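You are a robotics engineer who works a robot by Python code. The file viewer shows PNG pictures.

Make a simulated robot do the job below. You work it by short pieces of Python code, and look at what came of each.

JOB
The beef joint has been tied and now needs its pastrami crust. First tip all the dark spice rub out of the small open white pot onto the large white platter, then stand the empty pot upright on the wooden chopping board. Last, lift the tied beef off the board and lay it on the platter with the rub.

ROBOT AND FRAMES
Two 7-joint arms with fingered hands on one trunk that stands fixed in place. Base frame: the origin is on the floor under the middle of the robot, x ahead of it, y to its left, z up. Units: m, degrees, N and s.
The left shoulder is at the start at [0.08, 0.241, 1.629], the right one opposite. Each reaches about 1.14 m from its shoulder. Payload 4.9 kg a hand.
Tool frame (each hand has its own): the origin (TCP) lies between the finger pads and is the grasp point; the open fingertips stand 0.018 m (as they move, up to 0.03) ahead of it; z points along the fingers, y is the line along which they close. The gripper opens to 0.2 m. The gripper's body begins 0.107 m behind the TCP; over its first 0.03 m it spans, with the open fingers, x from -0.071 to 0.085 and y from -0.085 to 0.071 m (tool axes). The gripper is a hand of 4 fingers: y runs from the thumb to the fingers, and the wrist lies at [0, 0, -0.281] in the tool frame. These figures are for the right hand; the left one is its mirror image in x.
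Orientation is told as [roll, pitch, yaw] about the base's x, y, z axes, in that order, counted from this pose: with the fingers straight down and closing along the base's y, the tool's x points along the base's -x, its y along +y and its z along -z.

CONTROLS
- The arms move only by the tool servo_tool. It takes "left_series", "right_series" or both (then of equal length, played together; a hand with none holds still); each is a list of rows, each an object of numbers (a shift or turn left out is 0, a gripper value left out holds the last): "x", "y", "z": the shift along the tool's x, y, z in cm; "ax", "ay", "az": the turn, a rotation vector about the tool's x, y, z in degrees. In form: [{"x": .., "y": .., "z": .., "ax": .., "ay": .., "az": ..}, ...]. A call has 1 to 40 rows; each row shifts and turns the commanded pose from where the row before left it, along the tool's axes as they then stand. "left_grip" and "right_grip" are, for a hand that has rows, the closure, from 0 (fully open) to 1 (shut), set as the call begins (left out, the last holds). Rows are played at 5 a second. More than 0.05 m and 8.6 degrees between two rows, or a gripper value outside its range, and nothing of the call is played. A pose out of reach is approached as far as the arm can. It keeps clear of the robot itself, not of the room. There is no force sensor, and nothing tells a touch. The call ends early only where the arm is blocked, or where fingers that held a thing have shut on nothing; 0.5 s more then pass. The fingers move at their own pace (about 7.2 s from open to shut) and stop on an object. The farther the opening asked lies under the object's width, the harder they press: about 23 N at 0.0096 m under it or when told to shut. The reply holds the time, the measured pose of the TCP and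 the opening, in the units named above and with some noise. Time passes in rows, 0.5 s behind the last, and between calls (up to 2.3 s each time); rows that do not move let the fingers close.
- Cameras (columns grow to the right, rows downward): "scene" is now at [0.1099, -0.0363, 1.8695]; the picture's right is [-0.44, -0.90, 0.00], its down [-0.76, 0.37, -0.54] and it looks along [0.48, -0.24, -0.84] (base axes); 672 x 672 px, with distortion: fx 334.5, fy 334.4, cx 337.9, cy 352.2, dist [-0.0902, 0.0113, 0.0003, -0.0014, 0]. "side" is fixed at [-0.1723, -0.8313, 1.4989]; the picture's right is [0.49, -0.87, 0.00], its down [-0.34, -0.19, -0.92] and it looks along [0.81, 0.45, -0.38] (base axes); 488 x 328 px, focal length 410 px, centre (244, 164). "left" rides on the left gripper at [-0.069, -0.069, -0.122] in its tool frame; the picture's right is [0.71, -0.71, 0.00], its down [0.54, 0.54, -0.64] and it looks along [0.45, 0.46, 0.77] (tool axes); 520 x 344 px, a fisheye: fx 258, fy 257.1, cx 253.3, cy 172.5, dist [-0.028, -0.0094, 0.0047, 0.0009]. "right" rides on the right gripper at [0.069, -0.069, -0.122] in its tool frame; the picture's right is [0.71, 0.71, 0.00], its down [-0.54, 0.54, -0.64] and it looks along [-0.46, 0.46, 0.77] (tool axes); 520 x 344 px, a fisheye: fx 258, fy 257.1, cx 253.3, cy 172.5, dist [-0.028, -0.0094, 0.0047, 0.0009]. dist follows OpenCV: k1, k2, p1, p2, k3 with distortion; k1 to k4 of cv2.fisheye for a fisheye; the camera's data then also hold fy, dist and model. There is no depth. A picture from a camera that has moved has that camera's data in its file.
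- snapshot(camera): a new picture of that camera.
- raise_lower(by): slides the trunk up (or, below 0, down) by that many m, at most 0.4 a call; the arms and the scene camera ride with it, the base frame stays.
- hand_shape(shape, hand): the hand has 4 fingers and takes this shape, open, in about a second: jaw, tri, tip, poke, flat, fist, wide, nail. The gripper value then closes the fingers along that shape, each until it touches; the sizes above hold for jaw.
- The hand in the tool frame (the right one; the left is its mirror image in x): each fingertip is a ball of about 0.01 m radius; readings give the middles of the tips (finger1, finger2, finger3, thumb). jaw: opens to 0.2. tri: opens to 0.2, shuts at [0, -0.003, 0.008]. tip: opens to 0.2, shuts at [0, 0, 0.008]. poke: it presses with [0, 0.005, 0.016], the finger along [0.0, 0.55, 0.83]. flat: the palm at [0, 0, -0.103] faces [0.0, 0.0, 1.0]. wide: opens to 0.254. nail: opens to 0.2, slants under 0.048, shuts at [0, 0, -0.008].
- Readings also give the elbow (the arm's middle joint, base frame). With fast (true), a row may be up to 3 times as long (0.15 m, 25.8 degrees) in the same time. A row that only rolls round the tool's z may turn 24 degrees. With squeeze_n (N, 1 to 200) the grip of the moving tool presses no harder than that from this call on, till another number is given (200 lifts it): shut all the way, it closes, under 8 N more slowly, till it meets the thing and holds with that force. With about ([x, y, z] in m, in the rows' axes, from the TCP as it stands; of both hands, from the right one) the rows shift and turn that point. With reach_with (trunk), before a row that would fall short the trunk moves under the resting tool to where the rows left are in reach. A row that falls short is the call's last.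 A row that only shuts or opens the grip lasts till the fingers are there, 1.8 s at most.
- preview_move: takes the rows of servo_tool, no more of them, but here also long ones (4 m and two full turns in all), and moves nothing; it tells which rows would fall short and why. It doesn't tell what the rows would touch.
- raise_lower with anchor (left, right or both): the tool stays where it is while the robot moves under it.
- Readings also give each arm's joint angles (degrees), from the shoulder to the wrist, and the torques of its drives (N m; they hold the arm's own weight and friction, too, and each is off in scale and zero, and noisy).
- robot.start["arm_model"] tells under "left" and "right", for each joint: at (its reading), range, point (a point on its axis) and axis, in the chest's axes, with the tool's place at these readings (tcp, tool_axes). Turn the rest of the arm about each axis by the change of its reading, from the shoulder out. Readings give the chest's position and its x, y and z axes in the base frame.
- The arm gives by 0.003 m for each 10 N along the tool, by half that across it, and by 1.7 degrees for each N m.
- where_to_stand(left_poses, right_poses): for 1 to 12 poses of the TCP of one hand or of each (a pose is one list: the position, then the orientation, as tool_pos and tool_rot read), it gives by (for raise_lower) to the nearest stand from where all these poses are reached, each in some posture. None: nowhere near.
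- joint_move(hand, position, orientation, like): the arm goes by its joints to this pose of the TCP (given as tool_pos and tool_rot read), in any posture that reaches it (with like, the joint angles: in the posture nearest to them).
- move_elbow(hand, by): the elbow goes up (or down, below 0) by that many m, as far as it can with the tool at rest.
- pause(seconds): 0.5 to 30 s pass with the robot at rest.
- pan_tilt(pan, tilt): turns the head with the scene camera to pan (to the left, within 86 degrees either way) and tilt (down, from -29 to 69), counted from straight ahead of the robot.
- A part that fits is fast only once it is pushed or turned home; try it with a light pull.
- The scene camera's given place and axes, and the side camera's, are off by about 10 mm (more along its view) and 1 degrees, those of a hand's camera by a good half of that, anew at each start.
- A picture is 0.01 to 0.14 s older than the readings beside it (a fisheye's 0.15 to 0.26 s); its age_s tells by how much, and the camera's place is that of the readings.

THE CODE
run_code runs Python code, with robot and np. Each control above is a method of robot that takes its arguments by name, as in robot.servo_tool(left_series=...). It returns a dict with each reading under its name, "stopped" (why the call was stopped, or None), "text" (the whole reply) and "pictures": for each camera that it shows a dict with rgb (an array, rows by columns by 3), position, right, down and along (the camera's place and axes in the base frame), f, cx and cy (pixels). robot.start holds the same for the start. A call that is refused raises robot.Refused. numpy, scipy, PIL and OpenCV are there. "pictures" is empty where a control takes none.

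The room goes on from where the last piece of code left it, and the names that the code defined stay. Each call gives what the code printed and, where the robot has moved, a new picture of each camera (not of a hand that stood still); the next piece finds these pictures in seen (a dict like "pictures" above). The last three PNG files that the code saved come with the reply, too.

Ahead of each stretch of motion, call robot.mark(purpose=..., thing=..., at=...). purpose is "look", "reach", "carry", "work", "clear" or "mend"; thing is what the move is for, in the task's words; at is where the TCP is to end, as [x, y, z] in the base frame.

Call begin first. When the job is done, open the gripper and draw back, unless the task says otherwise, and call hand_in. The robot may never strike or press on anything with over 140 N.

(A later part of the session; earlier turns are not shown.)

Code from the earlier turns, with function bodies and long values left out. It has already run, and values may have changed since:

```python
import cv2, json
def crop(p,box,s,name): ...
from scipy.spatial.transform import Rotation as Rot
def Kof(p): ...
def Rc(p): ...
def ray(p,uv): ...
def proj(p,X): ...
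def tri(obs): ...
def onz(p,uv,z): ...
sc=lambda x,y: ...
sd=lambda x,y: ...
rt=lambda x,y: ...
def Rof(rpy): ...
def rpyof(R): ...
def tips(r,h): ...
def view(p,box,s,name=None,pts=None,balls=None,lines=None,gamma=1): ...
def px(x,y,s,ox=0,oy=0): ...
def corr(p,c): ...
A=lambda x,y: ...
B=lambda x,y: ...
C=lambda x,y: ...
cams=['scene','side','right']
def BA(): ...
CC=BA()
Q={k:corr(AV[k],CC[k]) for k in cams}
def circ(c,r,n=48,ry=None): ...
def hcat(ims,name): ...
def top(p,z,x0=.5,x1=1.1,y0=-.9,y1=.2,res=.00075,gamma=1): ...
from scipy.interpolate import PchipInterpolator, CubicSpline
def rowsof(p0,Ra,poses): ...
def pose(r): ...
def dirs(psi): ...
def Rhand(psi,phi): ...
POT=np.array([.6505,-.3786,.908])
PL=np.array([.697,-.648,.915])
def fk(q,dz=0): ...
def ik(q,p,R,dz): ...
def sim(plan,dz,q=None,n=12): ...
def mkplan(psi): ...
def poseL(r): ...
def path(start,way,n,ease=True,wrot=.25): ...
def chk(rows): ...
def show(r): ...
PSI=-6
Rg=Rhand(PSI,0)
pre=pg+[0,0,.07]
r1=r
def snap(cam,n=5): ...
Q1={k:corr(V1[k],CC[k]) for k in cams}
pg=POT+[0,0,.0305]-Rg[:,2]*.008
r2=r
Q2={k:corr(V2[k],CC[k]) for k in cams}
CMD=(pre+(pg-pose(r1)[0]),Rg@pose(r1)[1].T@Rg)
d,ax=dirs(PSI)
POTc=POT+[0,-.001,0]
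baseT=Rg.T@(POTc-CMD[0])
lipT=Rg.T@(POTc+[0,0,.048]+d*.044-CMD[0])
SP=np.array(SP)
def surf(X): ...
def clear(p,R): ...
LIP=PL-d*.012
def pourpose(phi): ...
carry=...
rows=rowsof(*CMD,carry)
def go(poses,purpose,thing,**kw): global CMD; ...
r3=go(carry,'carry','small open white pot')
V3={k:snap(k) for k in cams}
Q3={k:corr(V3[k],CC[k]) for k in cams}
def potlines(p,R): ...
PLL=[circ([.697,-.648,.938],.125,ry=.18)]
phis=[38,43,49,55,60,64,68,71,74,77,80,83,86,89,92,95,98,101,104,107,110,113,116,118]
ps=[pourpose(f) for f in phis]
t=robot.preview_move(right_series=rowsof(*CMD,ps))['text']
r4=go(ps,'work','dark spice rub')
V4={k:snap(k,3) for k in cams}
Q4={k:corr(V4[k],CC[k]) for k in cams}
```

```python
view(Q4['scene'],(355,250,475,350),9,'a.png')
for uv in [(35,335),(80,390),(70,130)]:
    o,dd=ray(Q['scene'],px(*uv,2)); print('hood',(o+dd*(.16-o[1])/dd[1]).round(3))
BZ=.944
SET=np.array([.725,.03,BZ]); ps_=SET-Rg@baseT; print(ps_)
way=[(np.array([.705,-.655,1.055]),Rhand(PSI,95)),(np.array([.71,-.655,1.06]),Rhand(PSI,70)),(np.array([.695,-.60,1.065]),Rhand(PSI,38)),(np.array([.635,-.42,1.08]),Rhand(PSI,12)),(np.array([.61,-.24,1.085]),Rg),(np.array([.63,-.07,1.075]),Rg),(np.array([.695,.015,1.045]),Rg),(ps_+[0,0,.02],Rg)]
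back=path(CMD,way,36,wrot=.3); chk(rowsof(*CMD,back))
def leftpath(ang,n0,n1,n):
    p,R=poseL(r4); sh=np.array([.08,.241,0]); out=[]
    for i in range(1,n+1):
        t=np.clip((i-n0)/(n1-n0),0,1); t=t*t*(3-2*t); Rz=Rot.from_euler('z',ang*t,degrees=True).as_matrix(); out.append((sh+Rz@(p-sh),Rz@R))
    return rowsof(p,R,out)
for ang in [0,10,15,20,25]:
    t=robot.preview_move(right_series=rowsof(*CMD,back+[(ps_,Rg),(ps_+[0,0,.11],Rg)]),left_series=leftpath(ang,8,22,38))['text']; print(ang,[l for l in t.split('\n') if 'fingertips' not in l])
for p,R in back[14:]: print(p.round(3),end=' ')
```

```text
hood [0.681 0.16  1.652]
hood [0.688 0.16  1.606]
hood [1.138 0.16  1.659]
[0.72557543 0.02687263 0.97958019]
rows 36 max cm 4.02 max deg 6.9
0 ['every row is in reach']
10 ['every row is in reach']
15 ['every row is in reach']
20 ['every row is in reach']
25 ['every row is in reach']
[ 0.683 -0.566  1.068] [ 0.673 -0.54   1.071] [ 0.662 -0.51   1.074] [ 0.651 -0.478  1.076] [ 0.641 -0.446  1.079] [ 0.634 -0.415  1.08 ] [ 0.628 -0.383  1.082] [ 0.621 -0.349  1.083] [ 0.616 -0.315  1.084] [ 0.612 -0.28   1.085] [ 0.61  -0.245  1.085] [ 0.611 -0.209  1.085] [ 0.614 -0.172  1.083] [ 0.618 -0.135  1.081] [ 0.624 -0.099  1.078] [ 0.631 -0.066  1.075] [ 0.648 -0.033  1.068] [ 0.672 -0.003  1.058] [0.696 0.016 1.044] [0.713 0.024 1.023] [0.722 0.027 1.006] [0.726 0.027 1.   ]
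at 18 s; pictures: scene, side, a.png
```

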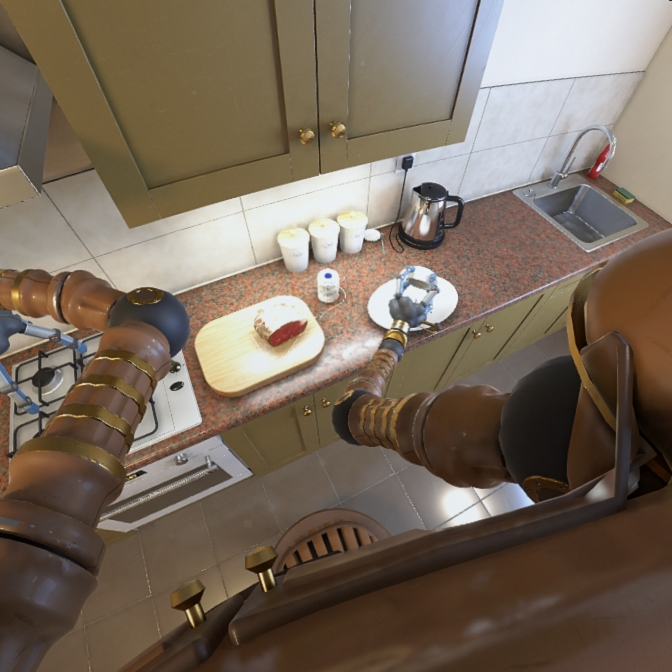

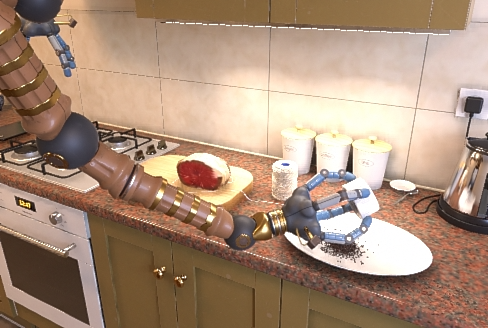

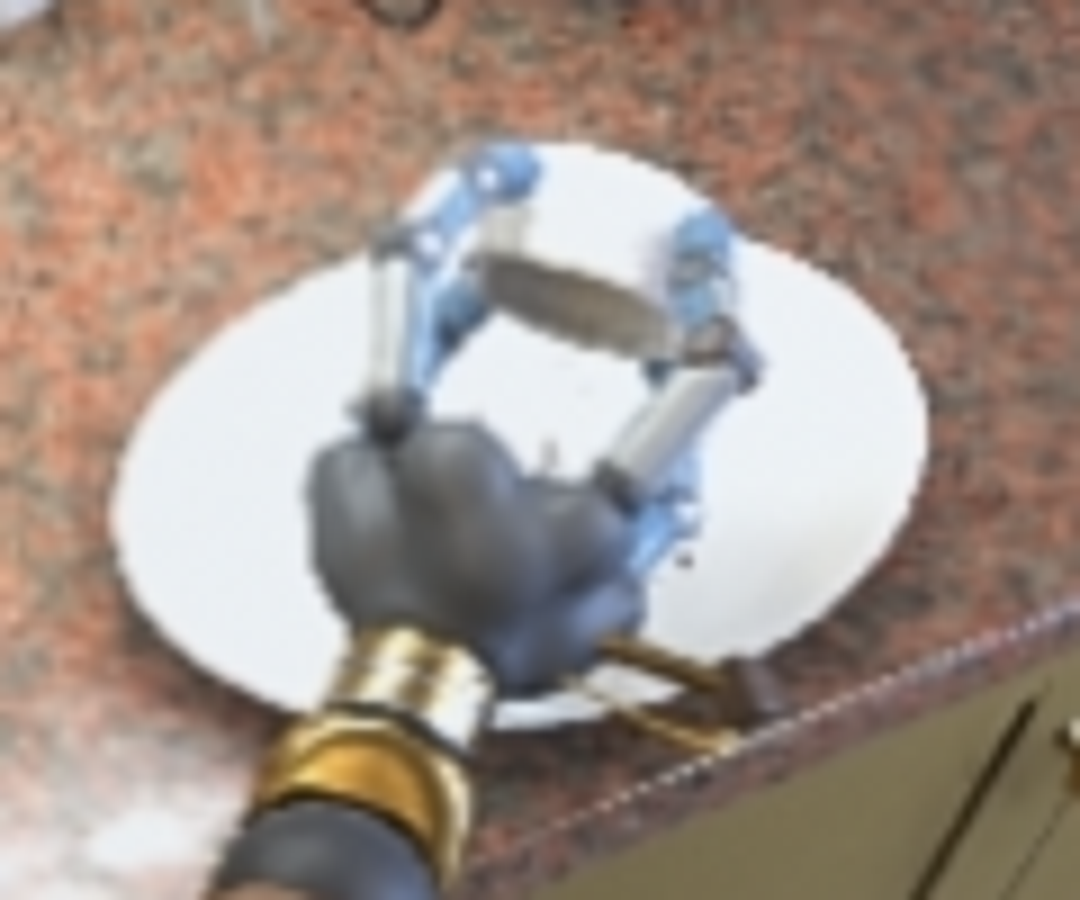

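```python
ext=[(ps_,Rg),(ps_+[0,0,.11],Rg),(np.array([.785,-.167,1.09]),Rof([0,0,10])),(np.array([.785,-.167,.975]),Rof([0,0,10]))]
print(robot.preview_move(right_series=rowsof(*CMD,back+ext))['text'])
for dy in [.01,.02,.04]:
    print(dy,robot.preview_move(right_series=rowsof(*CMD,back+[(ps_+[0,dy,0],Rg),(ps_+[0,dy,.11],Rg)]))['text'].split('\n')[0])
```

```text
every row is in reach
right fingertips at the last pose, as now bent (base frame): [[0.736, -0.174, 0.969], [0.776, -0.115, 0.968], [0.835, -0.156, 0.969], [0.794, -0.215, 0.968]]
0.01 every row is in reach
0.02 every row is in reach
0.04 every row is in reach
at 18 s; pictures: scene, side
```

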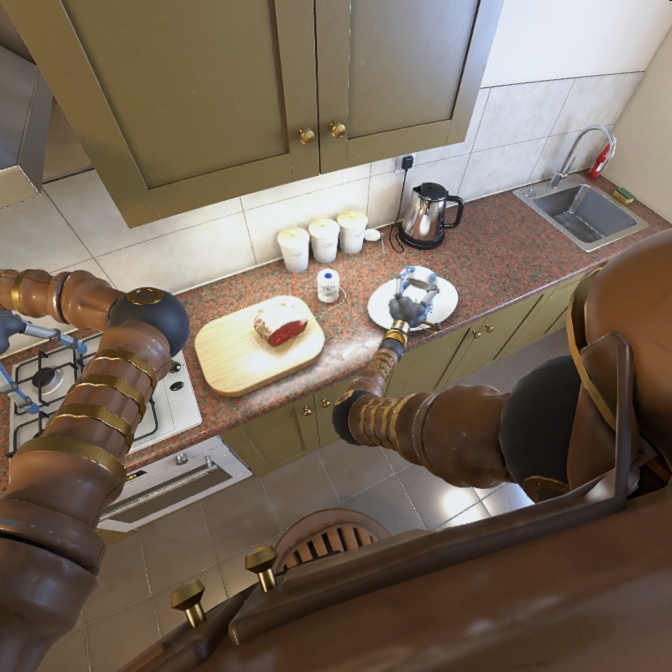

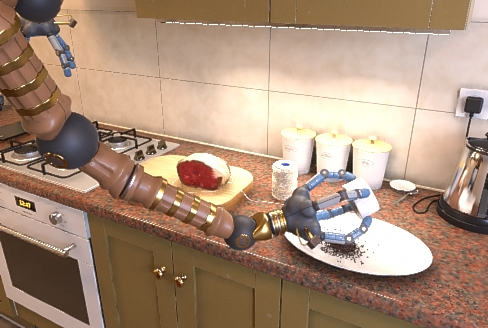

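```python
SET=np.array([.715,.038,BZ]); ps_=SET-Rg@baseT
way[-2]=(np.array([.685,.022,1.045]),Rg); way[-1]=(ps_+[0,0,.016],Rg)
back=path(CMD,way,36,wrot=.3)
t=robot.preview_move(right_series=rowsof(*CMD,back))['text']; assert t.startswith('every'),t
r5=go(back,'carry','empty pot')
V5={k:snap(k,4) for k in cams}; Q5={k:corr(V5[k],CC[k]) for k in cams}
view(Q5['right'],(0,0,520,344),2.8,'a.png',lines=potlines(*pose(r5)))
view(Q5['side'],(90,100,450,290),4,'b.png')
view(Q5['scene'],(335,250,475,370),8,'c.png')
```

```text
rows 36 max cm 3.98 max deg 6.92
stopped None
clock 26.2
right_tool_pos [0.7164, 0.0353, 0.9977]
right_tool_rot [11.3, 11.3, -5.0]
right_gripper_width 0.0838
right_fingertips [[0.0499, 0.0004, 0.0081], [0.0005, 0.0509, 0.0079], [-0.0507, -0.0002, 0.0082], [0.0001, -0.0502, 0.0074]]
right_joint angles [-48.4, 58.6, 88.0, 56.9, 128.0, 87.1, 82.8]
right_joint torques [0.56, 33.2, -8.17, 7.54, 0.61, 0.45, -0.18]
right_elbow [0.367, 0.0186, 1.3988]
chest position [0.0094, 0.0017, 1.6304]
clock: 26.2
cmd [0.7156 0.0349 0.9956] [11.5 11.2 -4.9]
at 26 s; pictures: scene, right, side, a.png, b.png, c.png
```

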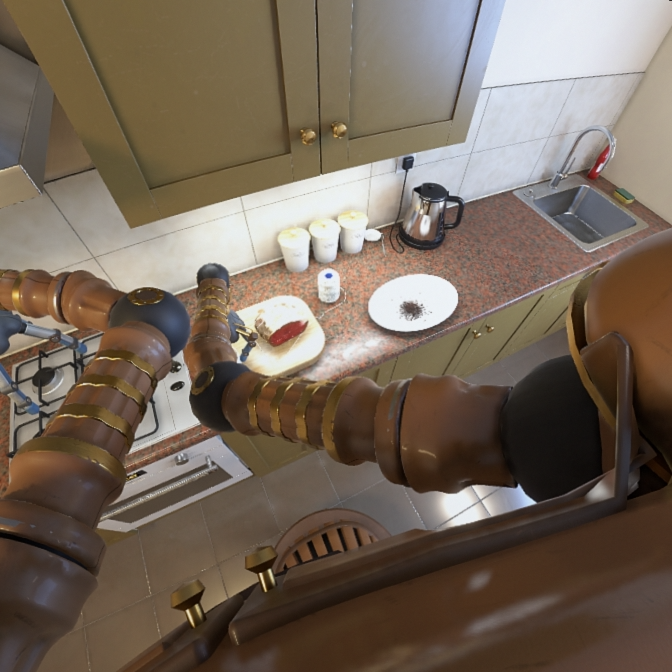

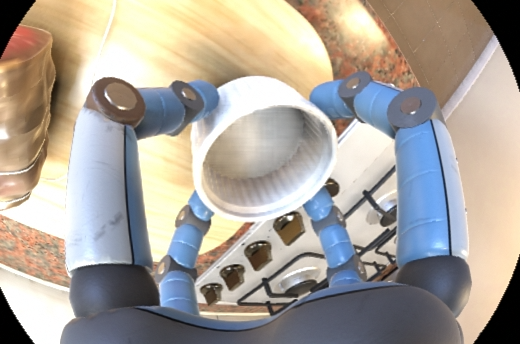

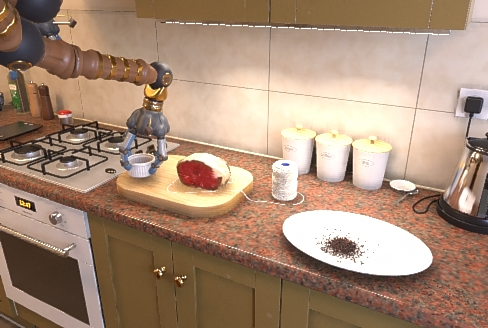

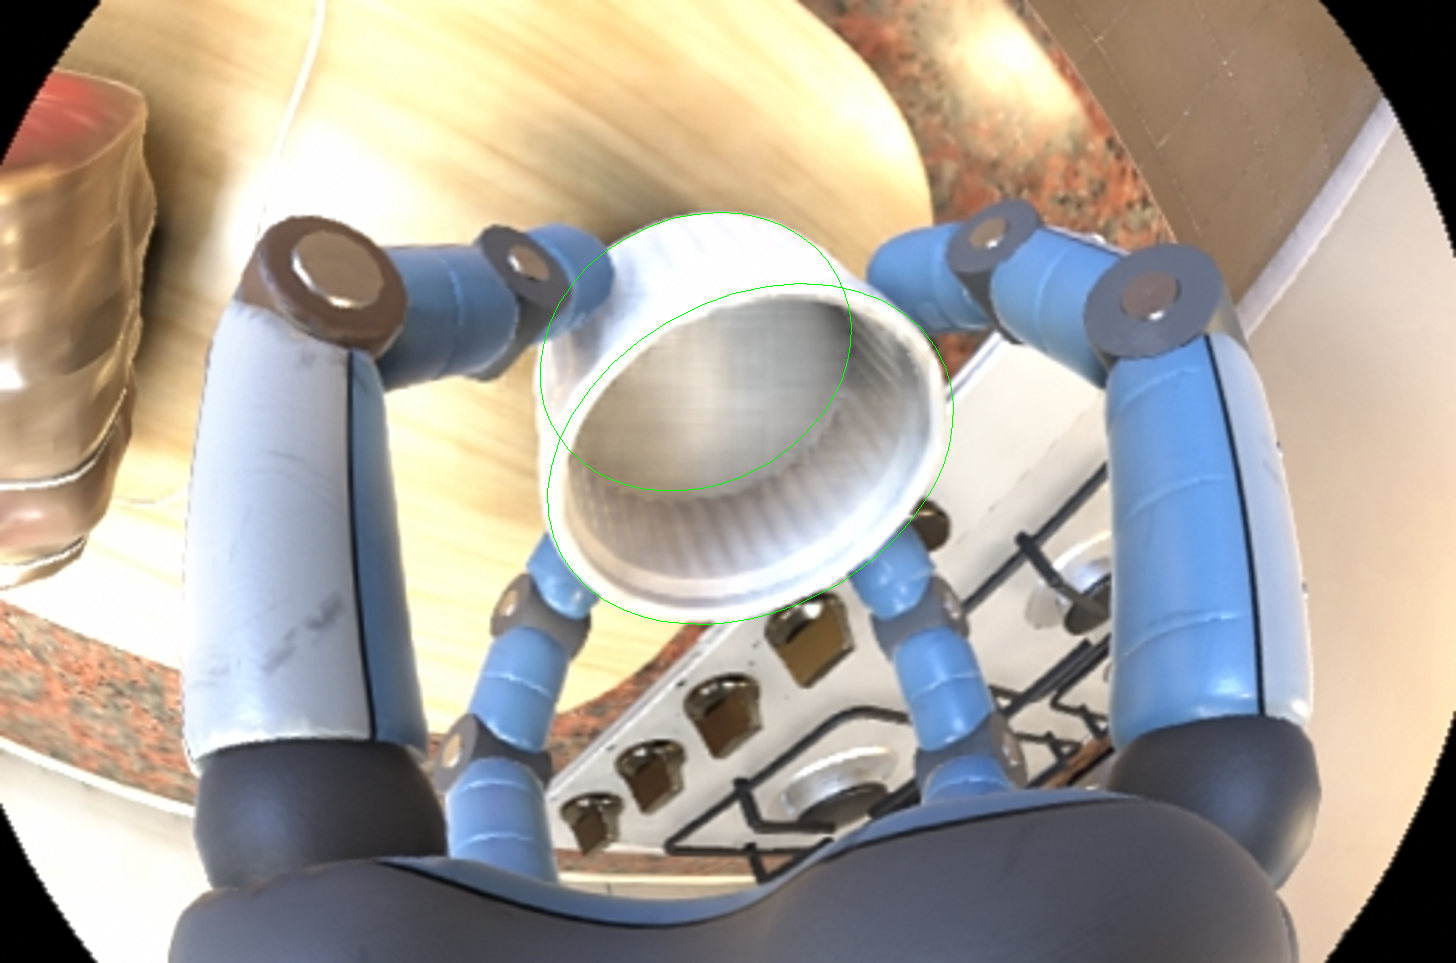

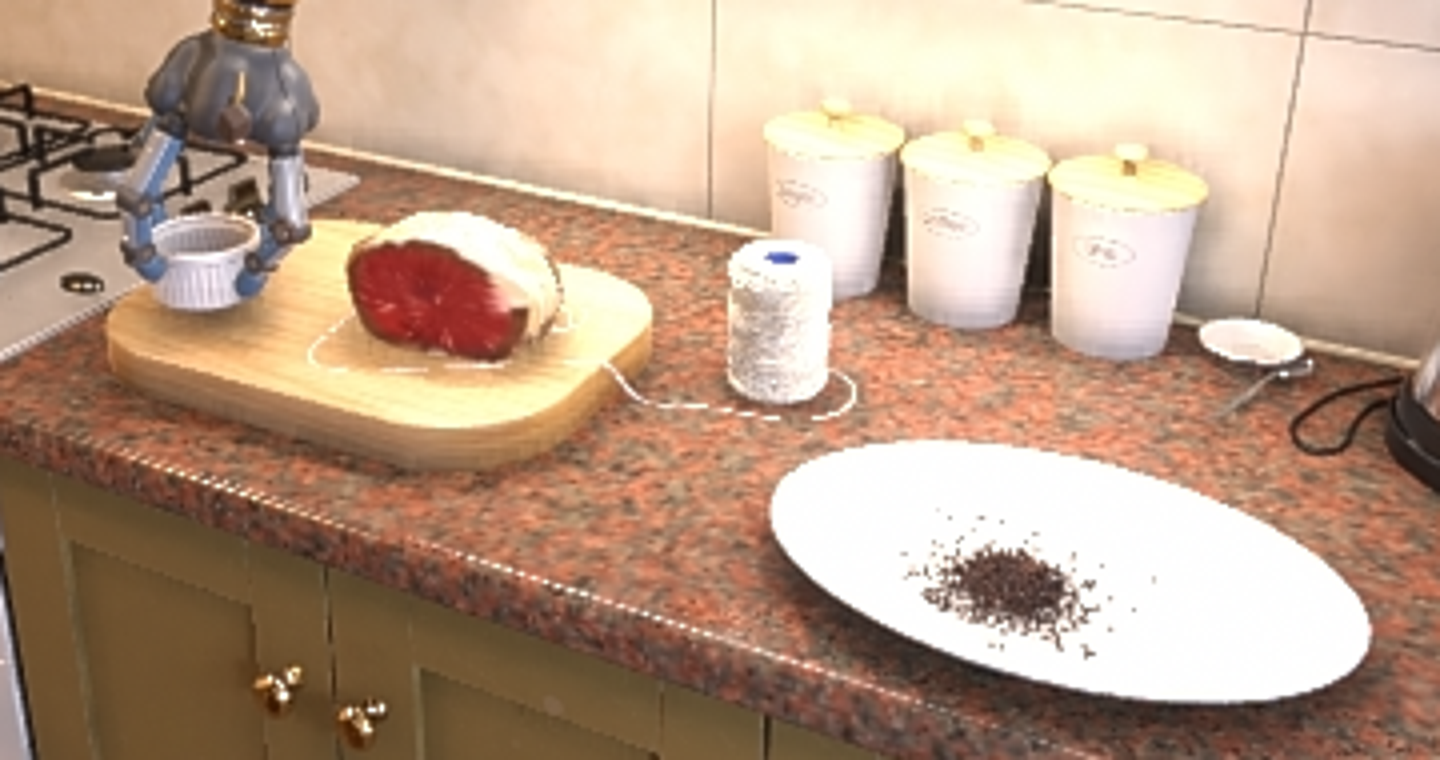

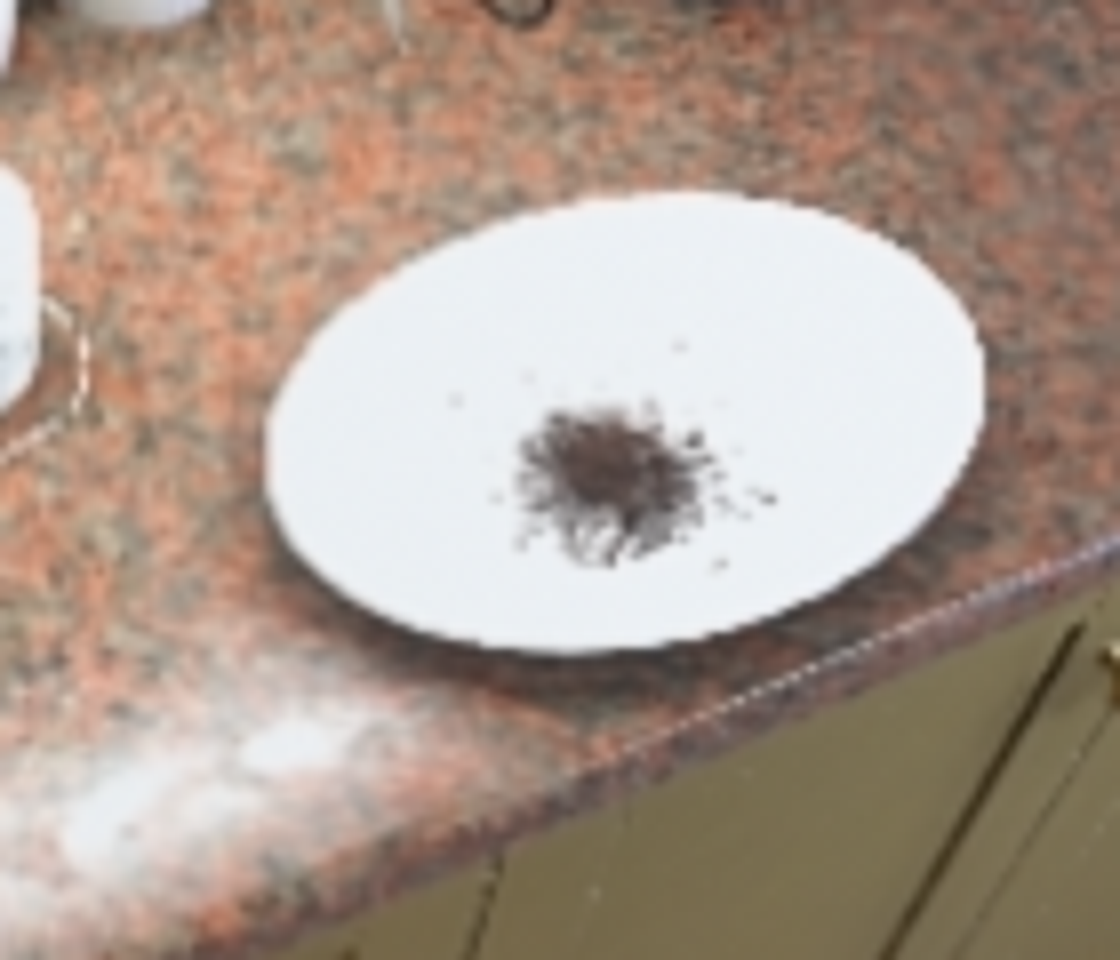

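```python
# string points in V1 (crop 120,30 s4.5) and V5 (s2.8), scene (240,290 s9), side(155,140 s10)
s1=[px(x,y,4.5,120,30) for x,y in [(530,895),(600,886),(700,870),(800,853),(870,838),(1010,805),(1080,793),(1110,800),(1117,822),(1095,860),(1062,893)]]
s5=[px(x,y,2.8) for x,y in [(321,2),(314,45),(298,95),(280,140)]]
e5=[px(x,y,2.8) for x,y in [(792,2),(850,55),(895,115),(922,175),(931,220),(690,632),(630,680),(560,713),(170,672),(80,636),(5,600)]]
e1=[px(x,y,4.5,120,30) for x,y in [(1280,790),(1150,680),(1040,603),(960,593),(850,612),(750,665),(620,780),(440,965),(365,1060),(390,1140),(520,1170)]]
for z in [.938,.944,.950]:
    print(z);print(np.array([onz(Q1['right'],u,z)[:2] for u in s1]).T);print(np.array([onz(Q5['right'],u,z)[:2] for u in s5]).T);print(np.array([onz(Q5['right'],u,z)[:2] for u in e5]).T);print(np.array([onz(Q1['right'],u,z)[:2] for u in e1]).T)
print('string edge',tri([(Q['scene'],px(675,250,9,240,290)),(Q['side'],px(862,508,10,155,140)),(Q1['right'],px(510,894,4.5,120,30)),(Q2['right'],px(594,1001,4,100,30))]))
kw=dict(x0=.6,x1=.96,y0=-.32,y1=.14,res=.0006)
hcat([top(Q5['right'],.944,**kw),top(Q1['right'],.944,**kw)],'a.png')
hcat([top(Q['scene'],.944,**kw),top(Q['side'],.944,**kw)],'b.png')
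```

```text
0.938
[[ 0.7867  0.7759  0.7591  0.7412  0.7269  0.6949  0.6785  0.675   0.6813  0.6999  0.7194]
 [-0.2739 -0.2558 -0.2295 -0.2011 -0.1807 -0.1359 -0.1073 -0.0865 -0.0683 -0.0559 -0.0534]]
[[ 0.6879  0.6978  0.7103  0.7224]
 [-0.0922 -0.0878 -0.085  -0.0836]]
[[ 0.626   0.6262  0.6298  0.637   0.645   0.8254  0.8628  0.8962  0.9437  0.9425  0.9403]
 [ 0.0033  0.0254  0.0479  0.0683  0.0818  0.1287  0.1235  0.1069 -0.0653 -0.1103 -0.1503]]
[[ 0.6296  0.6313  0.6346  0.6459  0.6664  0.6919  0.7382  0.8249  0.8814  0.9325  0.9462]
 [ 0.028  -0.1305 -0.2063 -0.2352 -0.2615 -0.2746 -0.28   -0.28   -0.2736 -0.2332 -0.1603]]
0.944
[[ 0.7811  0.7707  0.7543  0.737   0.7232  0.6921  0.6763  0.6729  0.6789  0.6969  0.7159]
 [-0.28   -0.2625 -0.2369 -0.2094 -0.1897 -0.1462 -0.1185 -0.0984 -0.0807 -0.0687 -0.0662]]
[[ 0.6872  0.6968  0.7089  0.7205]
 [-0.091  -0.0868 -0.084  -0.0827]]
[[ 0.6274  0.6276  0.6311  0.638   0.6458  0.82    0.8562  0.8885  0.9344  0.9332  0.9311]
 [ 0.0012  0.0226  0.0444  0.0641  0.0771  0.1224  0.1174  0.1014 -0.065  -0.1085 -0.1472]]
[[ 0.6288  0.6305  0.6337  0.6446  0.6645  0.6892  0.7341  0.8181  0.8729  0.9224  0.9357]
 [ 0.0127 -0.141  -0.2145 -0.2425 -0.2679 -0.2807 -0.2859 -0.2859 -0.2797 -0.2405 -0.1699]]
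0.95
[[ 0.7755  0.7654  0.7496  0.7328  0.7194  0.6893  0.674   0.6707  0.6765  0.694   0.7124]
 [-0.2861 -0.2691 -0.2444 -0.2178 -0.1986 -0.1565 -0.1297 -0.1102 -0.0931 -0.0815 -0.0791]]
[[ 0.6865  0.6957  0.7074  0.7187]
 [-0.0898 -0.0857 -0.083  -0.0818]]
[[ 0.6288  0.629   0.6323  0.639   0.6465  0.8147  0.8496  0.8807  0.925   0.9239  0.9219]
 [-0.0008  0.0198  0.0409  0.0599  0.0725  0.1162  0.1113  0.0958 -0.0647 -0.1067 -0.144 ]]
[[ 0.628   0.6297  0.6328  0.6433  0.6626  0.6865  0.73    0.8113  0.8644  0.9124  0.9252]
 [-0.0027 -0.1515 -0.2226 -0.2498 -0.2744 -0.2868 -0.2918 -0.2918 -0.2858 -0.2478 -0.1794]]
string edge (array([ 0.7796, -0.2897,  0.9464]), [0.0014, 0.0012, 0.001, 0.0004])
at 26 s; pictures: a.png, b.png
```

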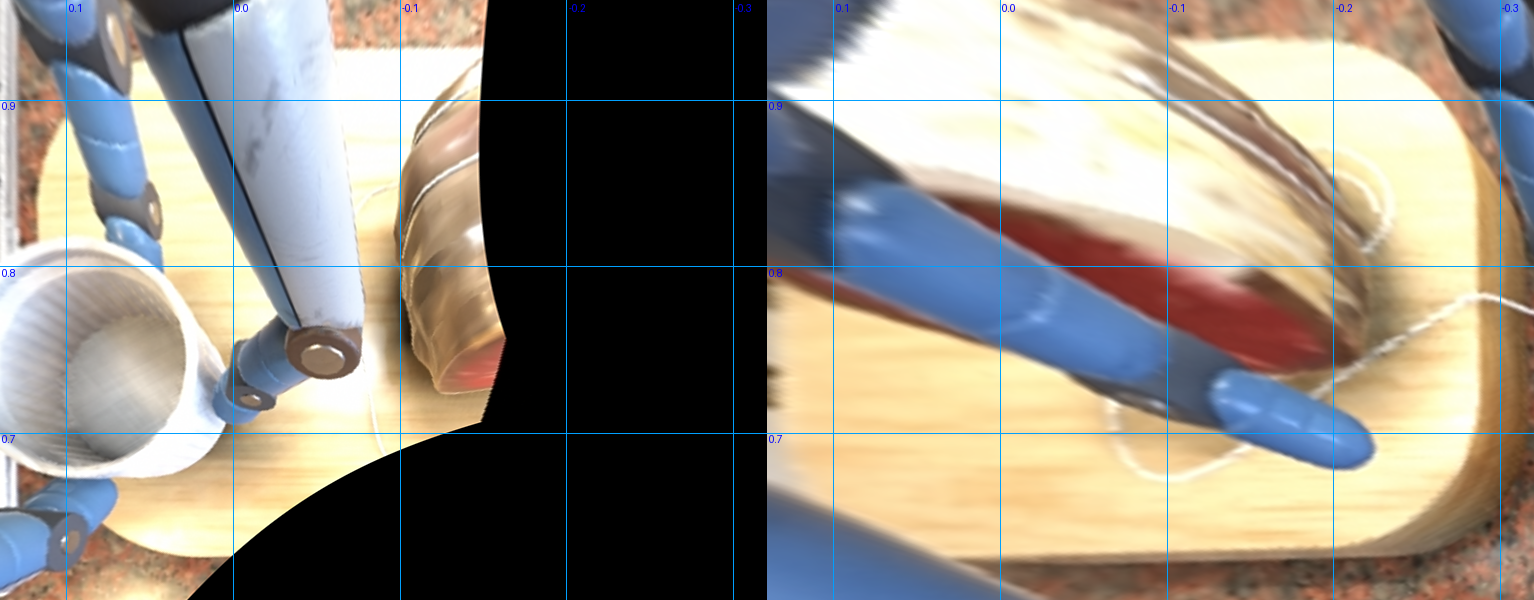

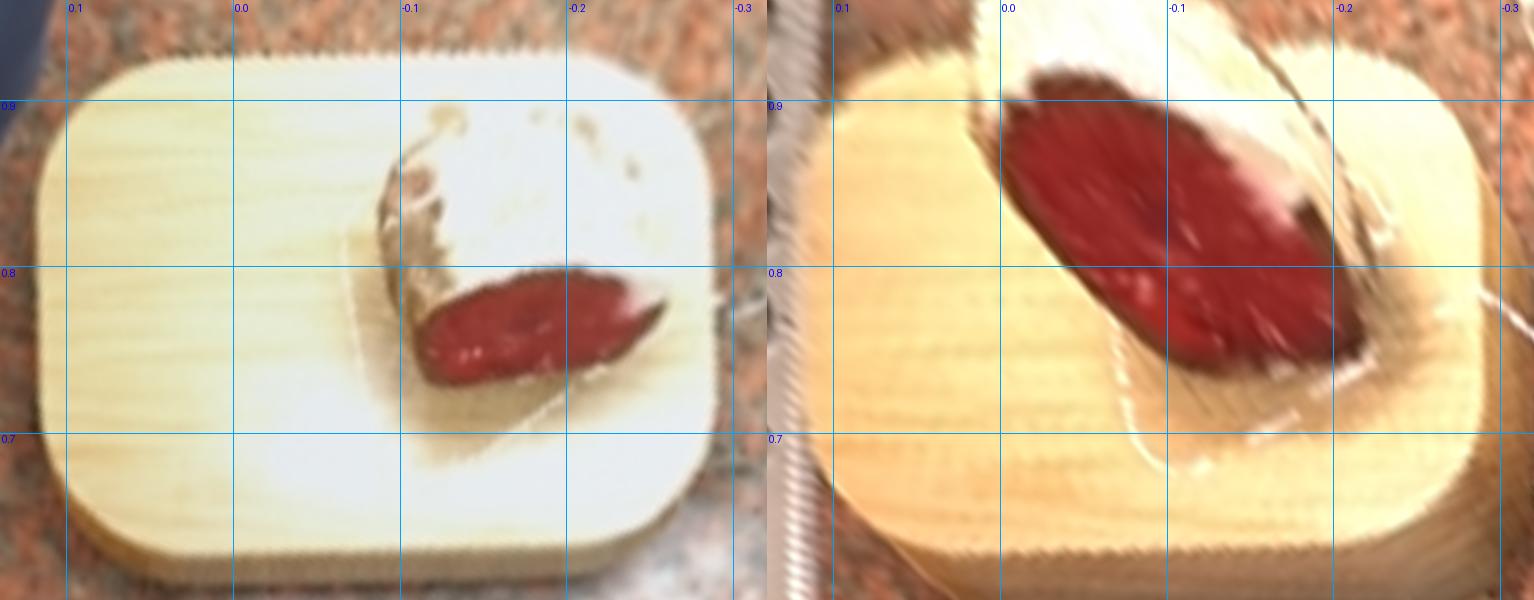

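```python
r6=go([(CMD[0]-[0,0,z],Rg) for z in (.005,.011,.015,.017)],'carry','empty pot')
V6=snap('right',2)
r7=go([CMD],'clear','empty pot',right_grip=1-.116/.2)
V7={k:snap(k,4) for k in cams}; Q7={k:corr(V7[k],CC[k]) for k in cams}
view(Q7['right'],(0,0,520,344),2.8,'a.png',lines=potlines(*pose(r7)))
view(Q7['side'],(100,110,270,230),7,'b.png')
```

```text
rows 4 max cm 0.6 max deg 0.0
stopped None
clock 27.3
right_tool_pos [0.7163, 0.0376, 0.9814]
right_tool_rot [11.0, 11.1, -5.0]
right_gripper_width 0.0839
right_fingertips [[0.0496, -0.0015, 0.0083], [0.0005, 0.0509, 0.0079], [-0.0503, -0.0003, 0.0066], [0.0001, -0.0502, 0.0074]]
right_joint angles [-47.2, 58.0, 88.1, 53.9, 127.9, 85.2, 83.8]
right_joint torques [0.75, 29.67, -6.6, 5.86, 0.03, 0.05, -0.11]
right_elbow [0.3653, 0.0125, 1.3949]
chest position [0.0077, 0.0029, 1.6291]
clock: 27.3
cmd [0.7156 0.0349 0.9786] [11.5 11.2 -4.9]
rows 1 max cm 0.0 max deg 0.0
stopped None
clock 28.9
right_tool_pos [0.7153, 0.0364, 0.9802]
right_tool_rot [11.1, 11.0, -5.0]
right_gripper_width 0.115
right_fingertips [[0.0665, -0.0011, 0.0077], [0.0001, 0.0673, 0.008], [-0.0665, -0.0001, 0.0085], [-0.0003, -0.0676, 0.0088]]
right_joint angles [-47.3, 57.9, 88.2, 54.0, 128.0, 85.0, 83.7]
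right_joint torques [0.34, 31.88, -7.23, 6.94, 0.4, 0.17, -0.19]
right_elbow [0.3677, 0.0089, 1.3941]
chest position [0.0081, 0.0029, 1.629]
clock: 28.9
cmd [0.7156 0.0349 0.9786] [11.5 11.2 -4.9]
at 29 s; pictures: scene, right, side, a.png, b.png
```

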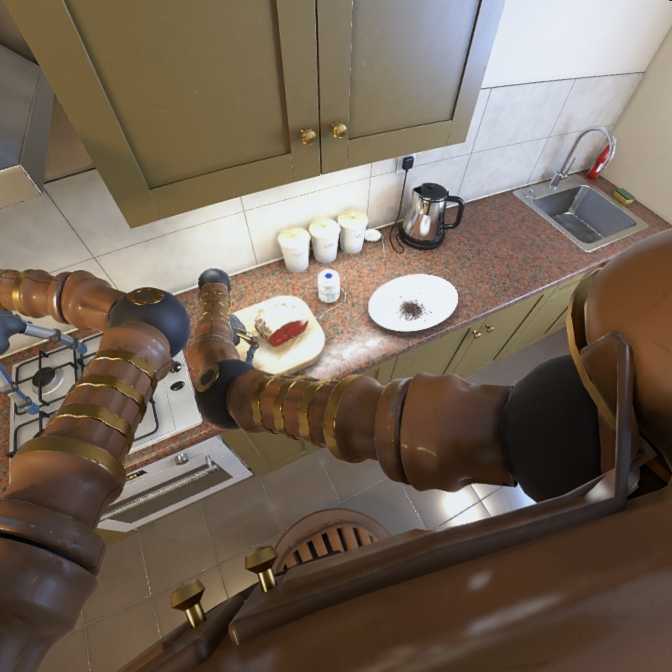

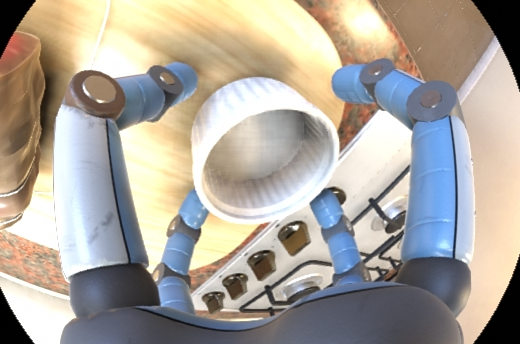

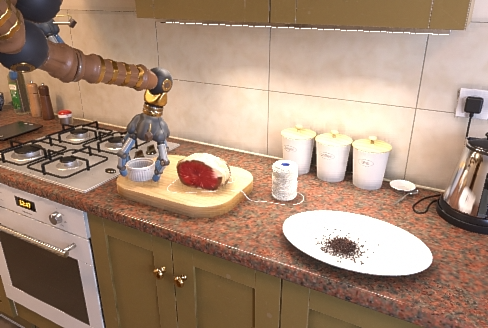

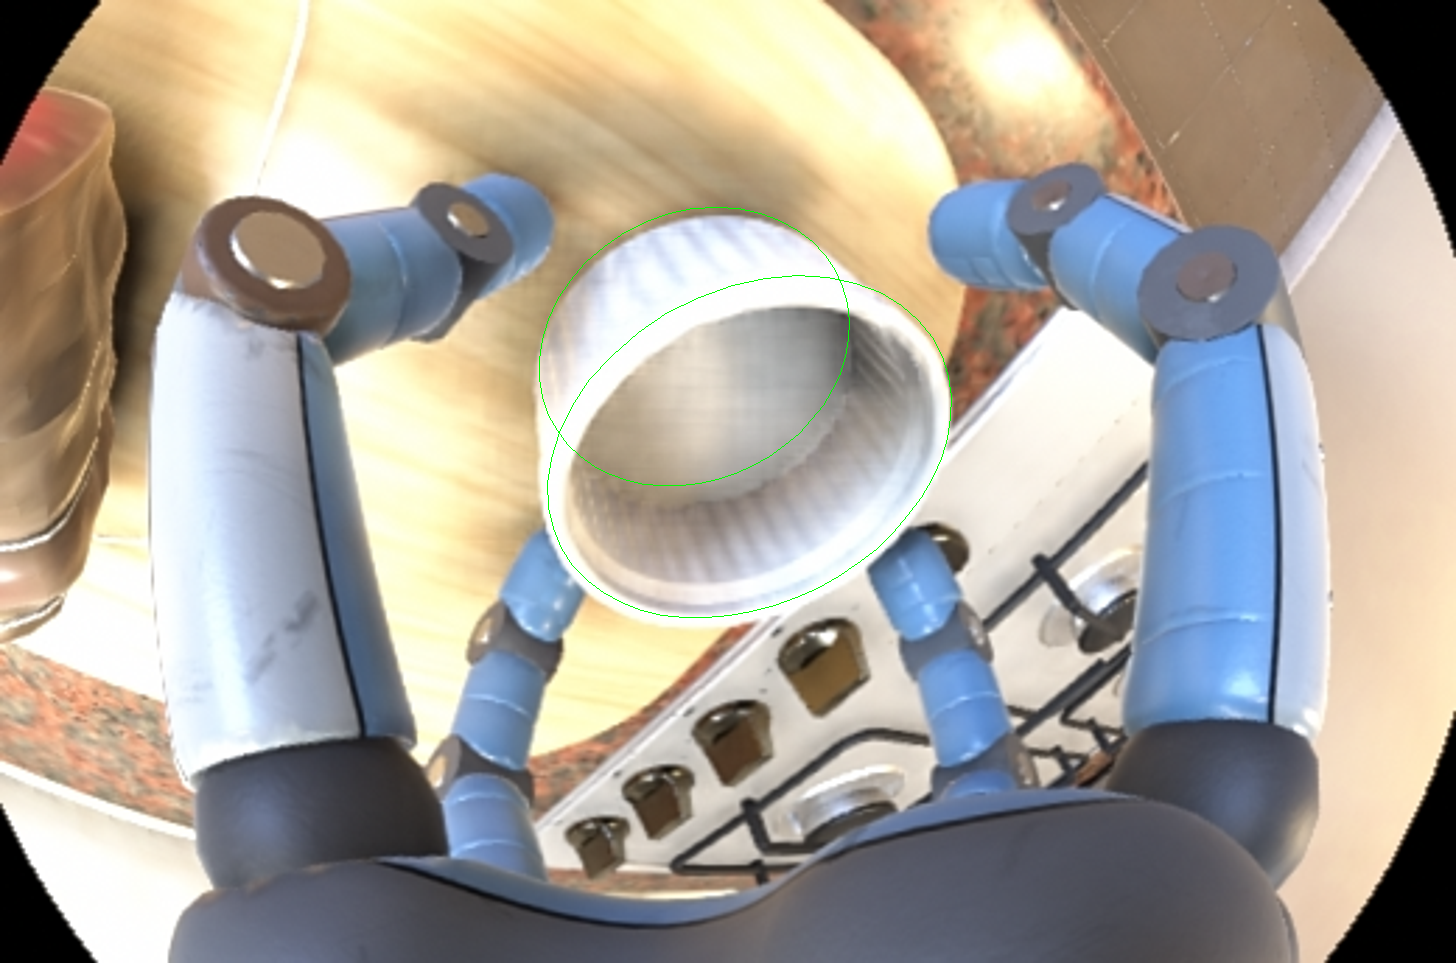

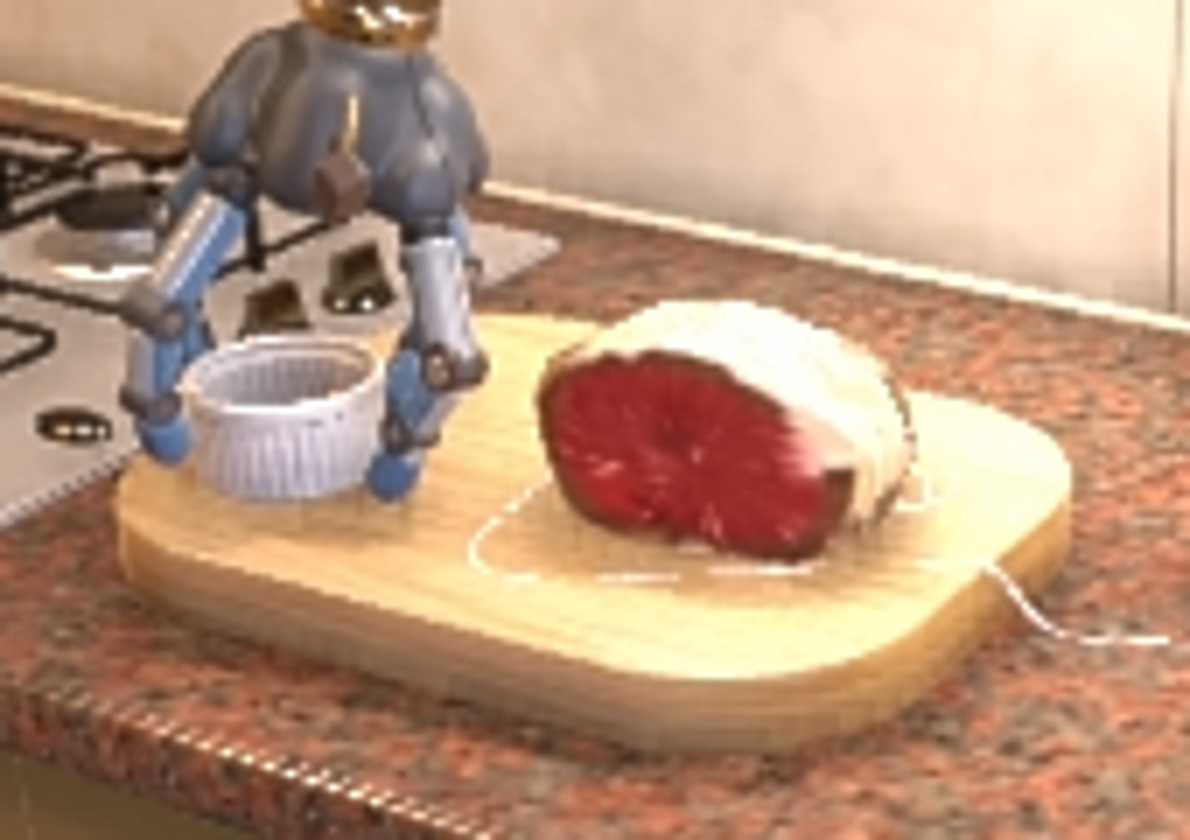

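```python
from matplotlib.path import Path as MP
sil=[(Q['side'],[px(x,y,10,155,140) for x,y in [(215,270),(232,215),(300,178),(380,135),(470,127),(560,140),(660,195),(735,260),(760,330),(745,400),(700,450),(640,480),(590,502),(500,495),(380,472),(290,445),(235,370)]]),
(Q['scene'],[px(x,y,9,240,290) for x,y in [(125,290),(150,235),(195,195),(290,140),(385,120),(480,140),(560,200),(610,275),(595,340),(550,385),(420,455),(310,512),(270,495),(190,430),(135,360)]])]
g=np.stack(np.meshgrid(np.arange(.69,.92,.003),np.arange(-.28,-.06,.003),np.arange(.946,1.08,.003),indexing='ij'),-1).reshape(-1,3)
ok=np.ones(len(g),bool)
for p,poly in sil: ok&=MP(poly).contains_points(proj(p,g))
part=[(Q1['right'],[px(x,y,4.5,120,30) for x,y in [(770,865),(850,868),(1000,900),(1095,1010),(1115,1070),(1120,1400),(800,1400),(760,1215),(660,1190),(610,1140),(590,1070),(610,1000),(680,930)]]),
(Q5['right'],[px(x,y,2.8) for x,y in [(55,70),(115,80),(146,98),(145,150),(157,210),(140,290),(133,430),(105,520),(70,565),(5,590),(-800,700),(-800,-200),(-100,-50)]])]
for p,poly in part: ok&=MP(poly).contains_points(proj(p,g))
ok&=((g-[.728,-.169,1.])@np.array([.987,.163,0]))>-.004
H=g[ok]; print(H.min(0),H.max(0),H.mean(0),len(H)*27e-3,'cm3')
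for z in np.arange(.949,1.07,.012):
    h=H[np.abs(H[:,2]-z)<.001]
    if len(h): print(round(z,3),h.min(0)[:2].round(3),h.max(0)[:2].round(3),h.mean(0)[:2].round(3))
```

```text
Traceback (most recent call last):
  File "code23", line 2, in <module>
    from matplotlib.path import Path as MP
ModuleNotFoundError: No module named 'matplotlib'
at 29 s; pictures: none, as the robot has not moved
```

```python
def inside(poly,uv):
    m=np.zeros((4000,4000),np.uint8); cv2.fillPoly(m,[np.round((np.array(poly)+300)*4).astype(np.int32)],1)
    i=np.clip(np.round((uv+300)*4).astype(int),0,3999); return m[i[:,1],i[:,0]]>0
sil=[(Q['side'],[px(x,y,10,155,140) for x,y in [(215,270),(232,215),(300,178),(380,135),(470,127),(560,140),(660,195),(735,260),(760,330),(745,400),(700,450),(640,480),(590,502),(500,495),(380,472),(290,445),(235,370)]]),
(Q['scene'],[px(x,y,9,240,290) for x,y in [(125,290),(150,235),(195,195),(290,140),(385,120),(480,140),(560,200),(610,275),(595,340),(550,385),(420,455),(310,512),(270,495),(190,430),(135,360)]]),
(Q1['right'],[px(x,y,4.5,120,30) for x,y in [(770,865),(850,868),(1000,900),(1095,1010),(1115,1070),(1120,1400),(800,1400),(760,1215),(660,1190),(610,1140),(590,1070),(610,1000),(680,930)]]),
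(Q5['right'],[px(x,y,2.8) for x,y in [(55,70),(115,80),(146,98),(145,150),(157,210),(140,290),(133,430),(105,520),(70,565),(5,590),(-800,700),(-800,-200),(-100,-50)]])]
g=np.stack(np.meshgrid(np.arange(.69,.92,.003),np.arange(-.28,-.06,.003),np.arange(.946,1.08,.003),indexing='ij'),-1).reshape(-1,3)
ok=((g-[.728,-.169,1.])@np.array([.987,.163,0]))>-.004
for p,poly in sil: ok&=inside(poly,proj(p,g))
H=g[ok]; print(H.min(0),H.max(0),H.mean(0),len(H)*27e-3,'cm3')
def slices(H):
  for z in np.arange(.949,1.07,.012):
    h=H[np.abs(H[:,2]-z)<.001]
    if len(h): print(round(z,3),h.min(0)[:2].round(3),h.max(0)[:2].round(3),h.mean(0)[:2].round(3))
slices(H)
```

```text
[ 0.717 -0.253  0.946] [ 0.891 -0.082  1.066] [ 0.78298207 -0.16462192  0.98938712] 1576.827 cm3
0.949 [ 0.729 -0.226] [ 0.888 -0.097] [ 0.803 -0.159]
0.961 [ 0.72  -0.244] [ 0.879 -0.094] [ 0.795 -0.163]
0.973 [ 0.72  -0.253] [ 0.87  -0.091] [ 0.791 -0.166]
0.985 [ 0.717 -0.25 ] [ 0.861 -0.088] [ 0.786 -0.165]
0.997 [ 0.717 -0.247] [ 0.849 -0.085] [ 0.781 -0.163]
1.009 [ 0.717 -0.244] [ 0.84  -0.082] [ 0.775 -0.161]
1.021 [ 0.717 -0.241] [ 0.828 -0.1  ] [ 0.77  -0.164]
1.033 [ 0.717 -0.238] [ 0.804 -0.118] [ 0.76  -0.172]
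1.045 [ 0.72  -0.235] [ 0.78  -0.139] [ 0.749 -0.182]
1.057 [ 0.723 -0.232] [ 0.753 -0.157] [ 0.739 -0.192]
at 29 s; pictures: none, as the robot has not moved
```

```python
Rb=Rof([0,0,9])
way=[(CMD[0]+[0.002,-.002,.055],Rg),(np.array([.722,.005,1.087]),Rhand(PSI,3)),(np.array([.745,-.08,1.097]),Rof([5,5,3])),(np.array([.768,-.165,1.09]),Rb)]
ps=path(CMD,way,13)
t=robot.preview_move(right_series=rowsof(*CMD,ps))['text']; assert t.startswith('every'),t
r8=go(ps,'reach','tied beef',right_grip=0)
V8={k:snap(k,4) for k in cams}; Q8={k:corr(V8[k],CC[k]) for k in cams}
view(Q8['right'],(0,0,520,344),2.8,'a.png',gamma=1.5)
view(Q8['side'],(100,80,290,230),6,'b.png')
```

```text
rows 13 max cm 3.28 max deg 3.33
stopped None
clock 32.4
right_tool_pos [0.7676, -0.1635, 1.0935]
right_tool_rot [-0.1, -0.1, 9.1]
right_gripper_width 0.1998
right_fingertips [[0.1108, 0.0, 0.0075], [0.0003, 0.1102, 0.0084], [-0.1098, 0.0005, 0.0084], [0.0002, -0.1103, 0.0085]]
right_joint angles [-42.5, 50.6, 68.8, 76.1, 133.6, 96.4, 57.8]
right_joint torques [0.53, 29.56, -8.37, 11.92, -0.21, -0.03, -0.14]
right_elbow [0.3673, -0.0304, 1.3558]
chest position [0.0101, 0.0004, 1.6288]
clock: 32.4
cmd [ 0.768 -0.165  1.09 ] [0. 0. 9.]
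at 32 s; pictures: scene, right, side, a.png, b.png
```

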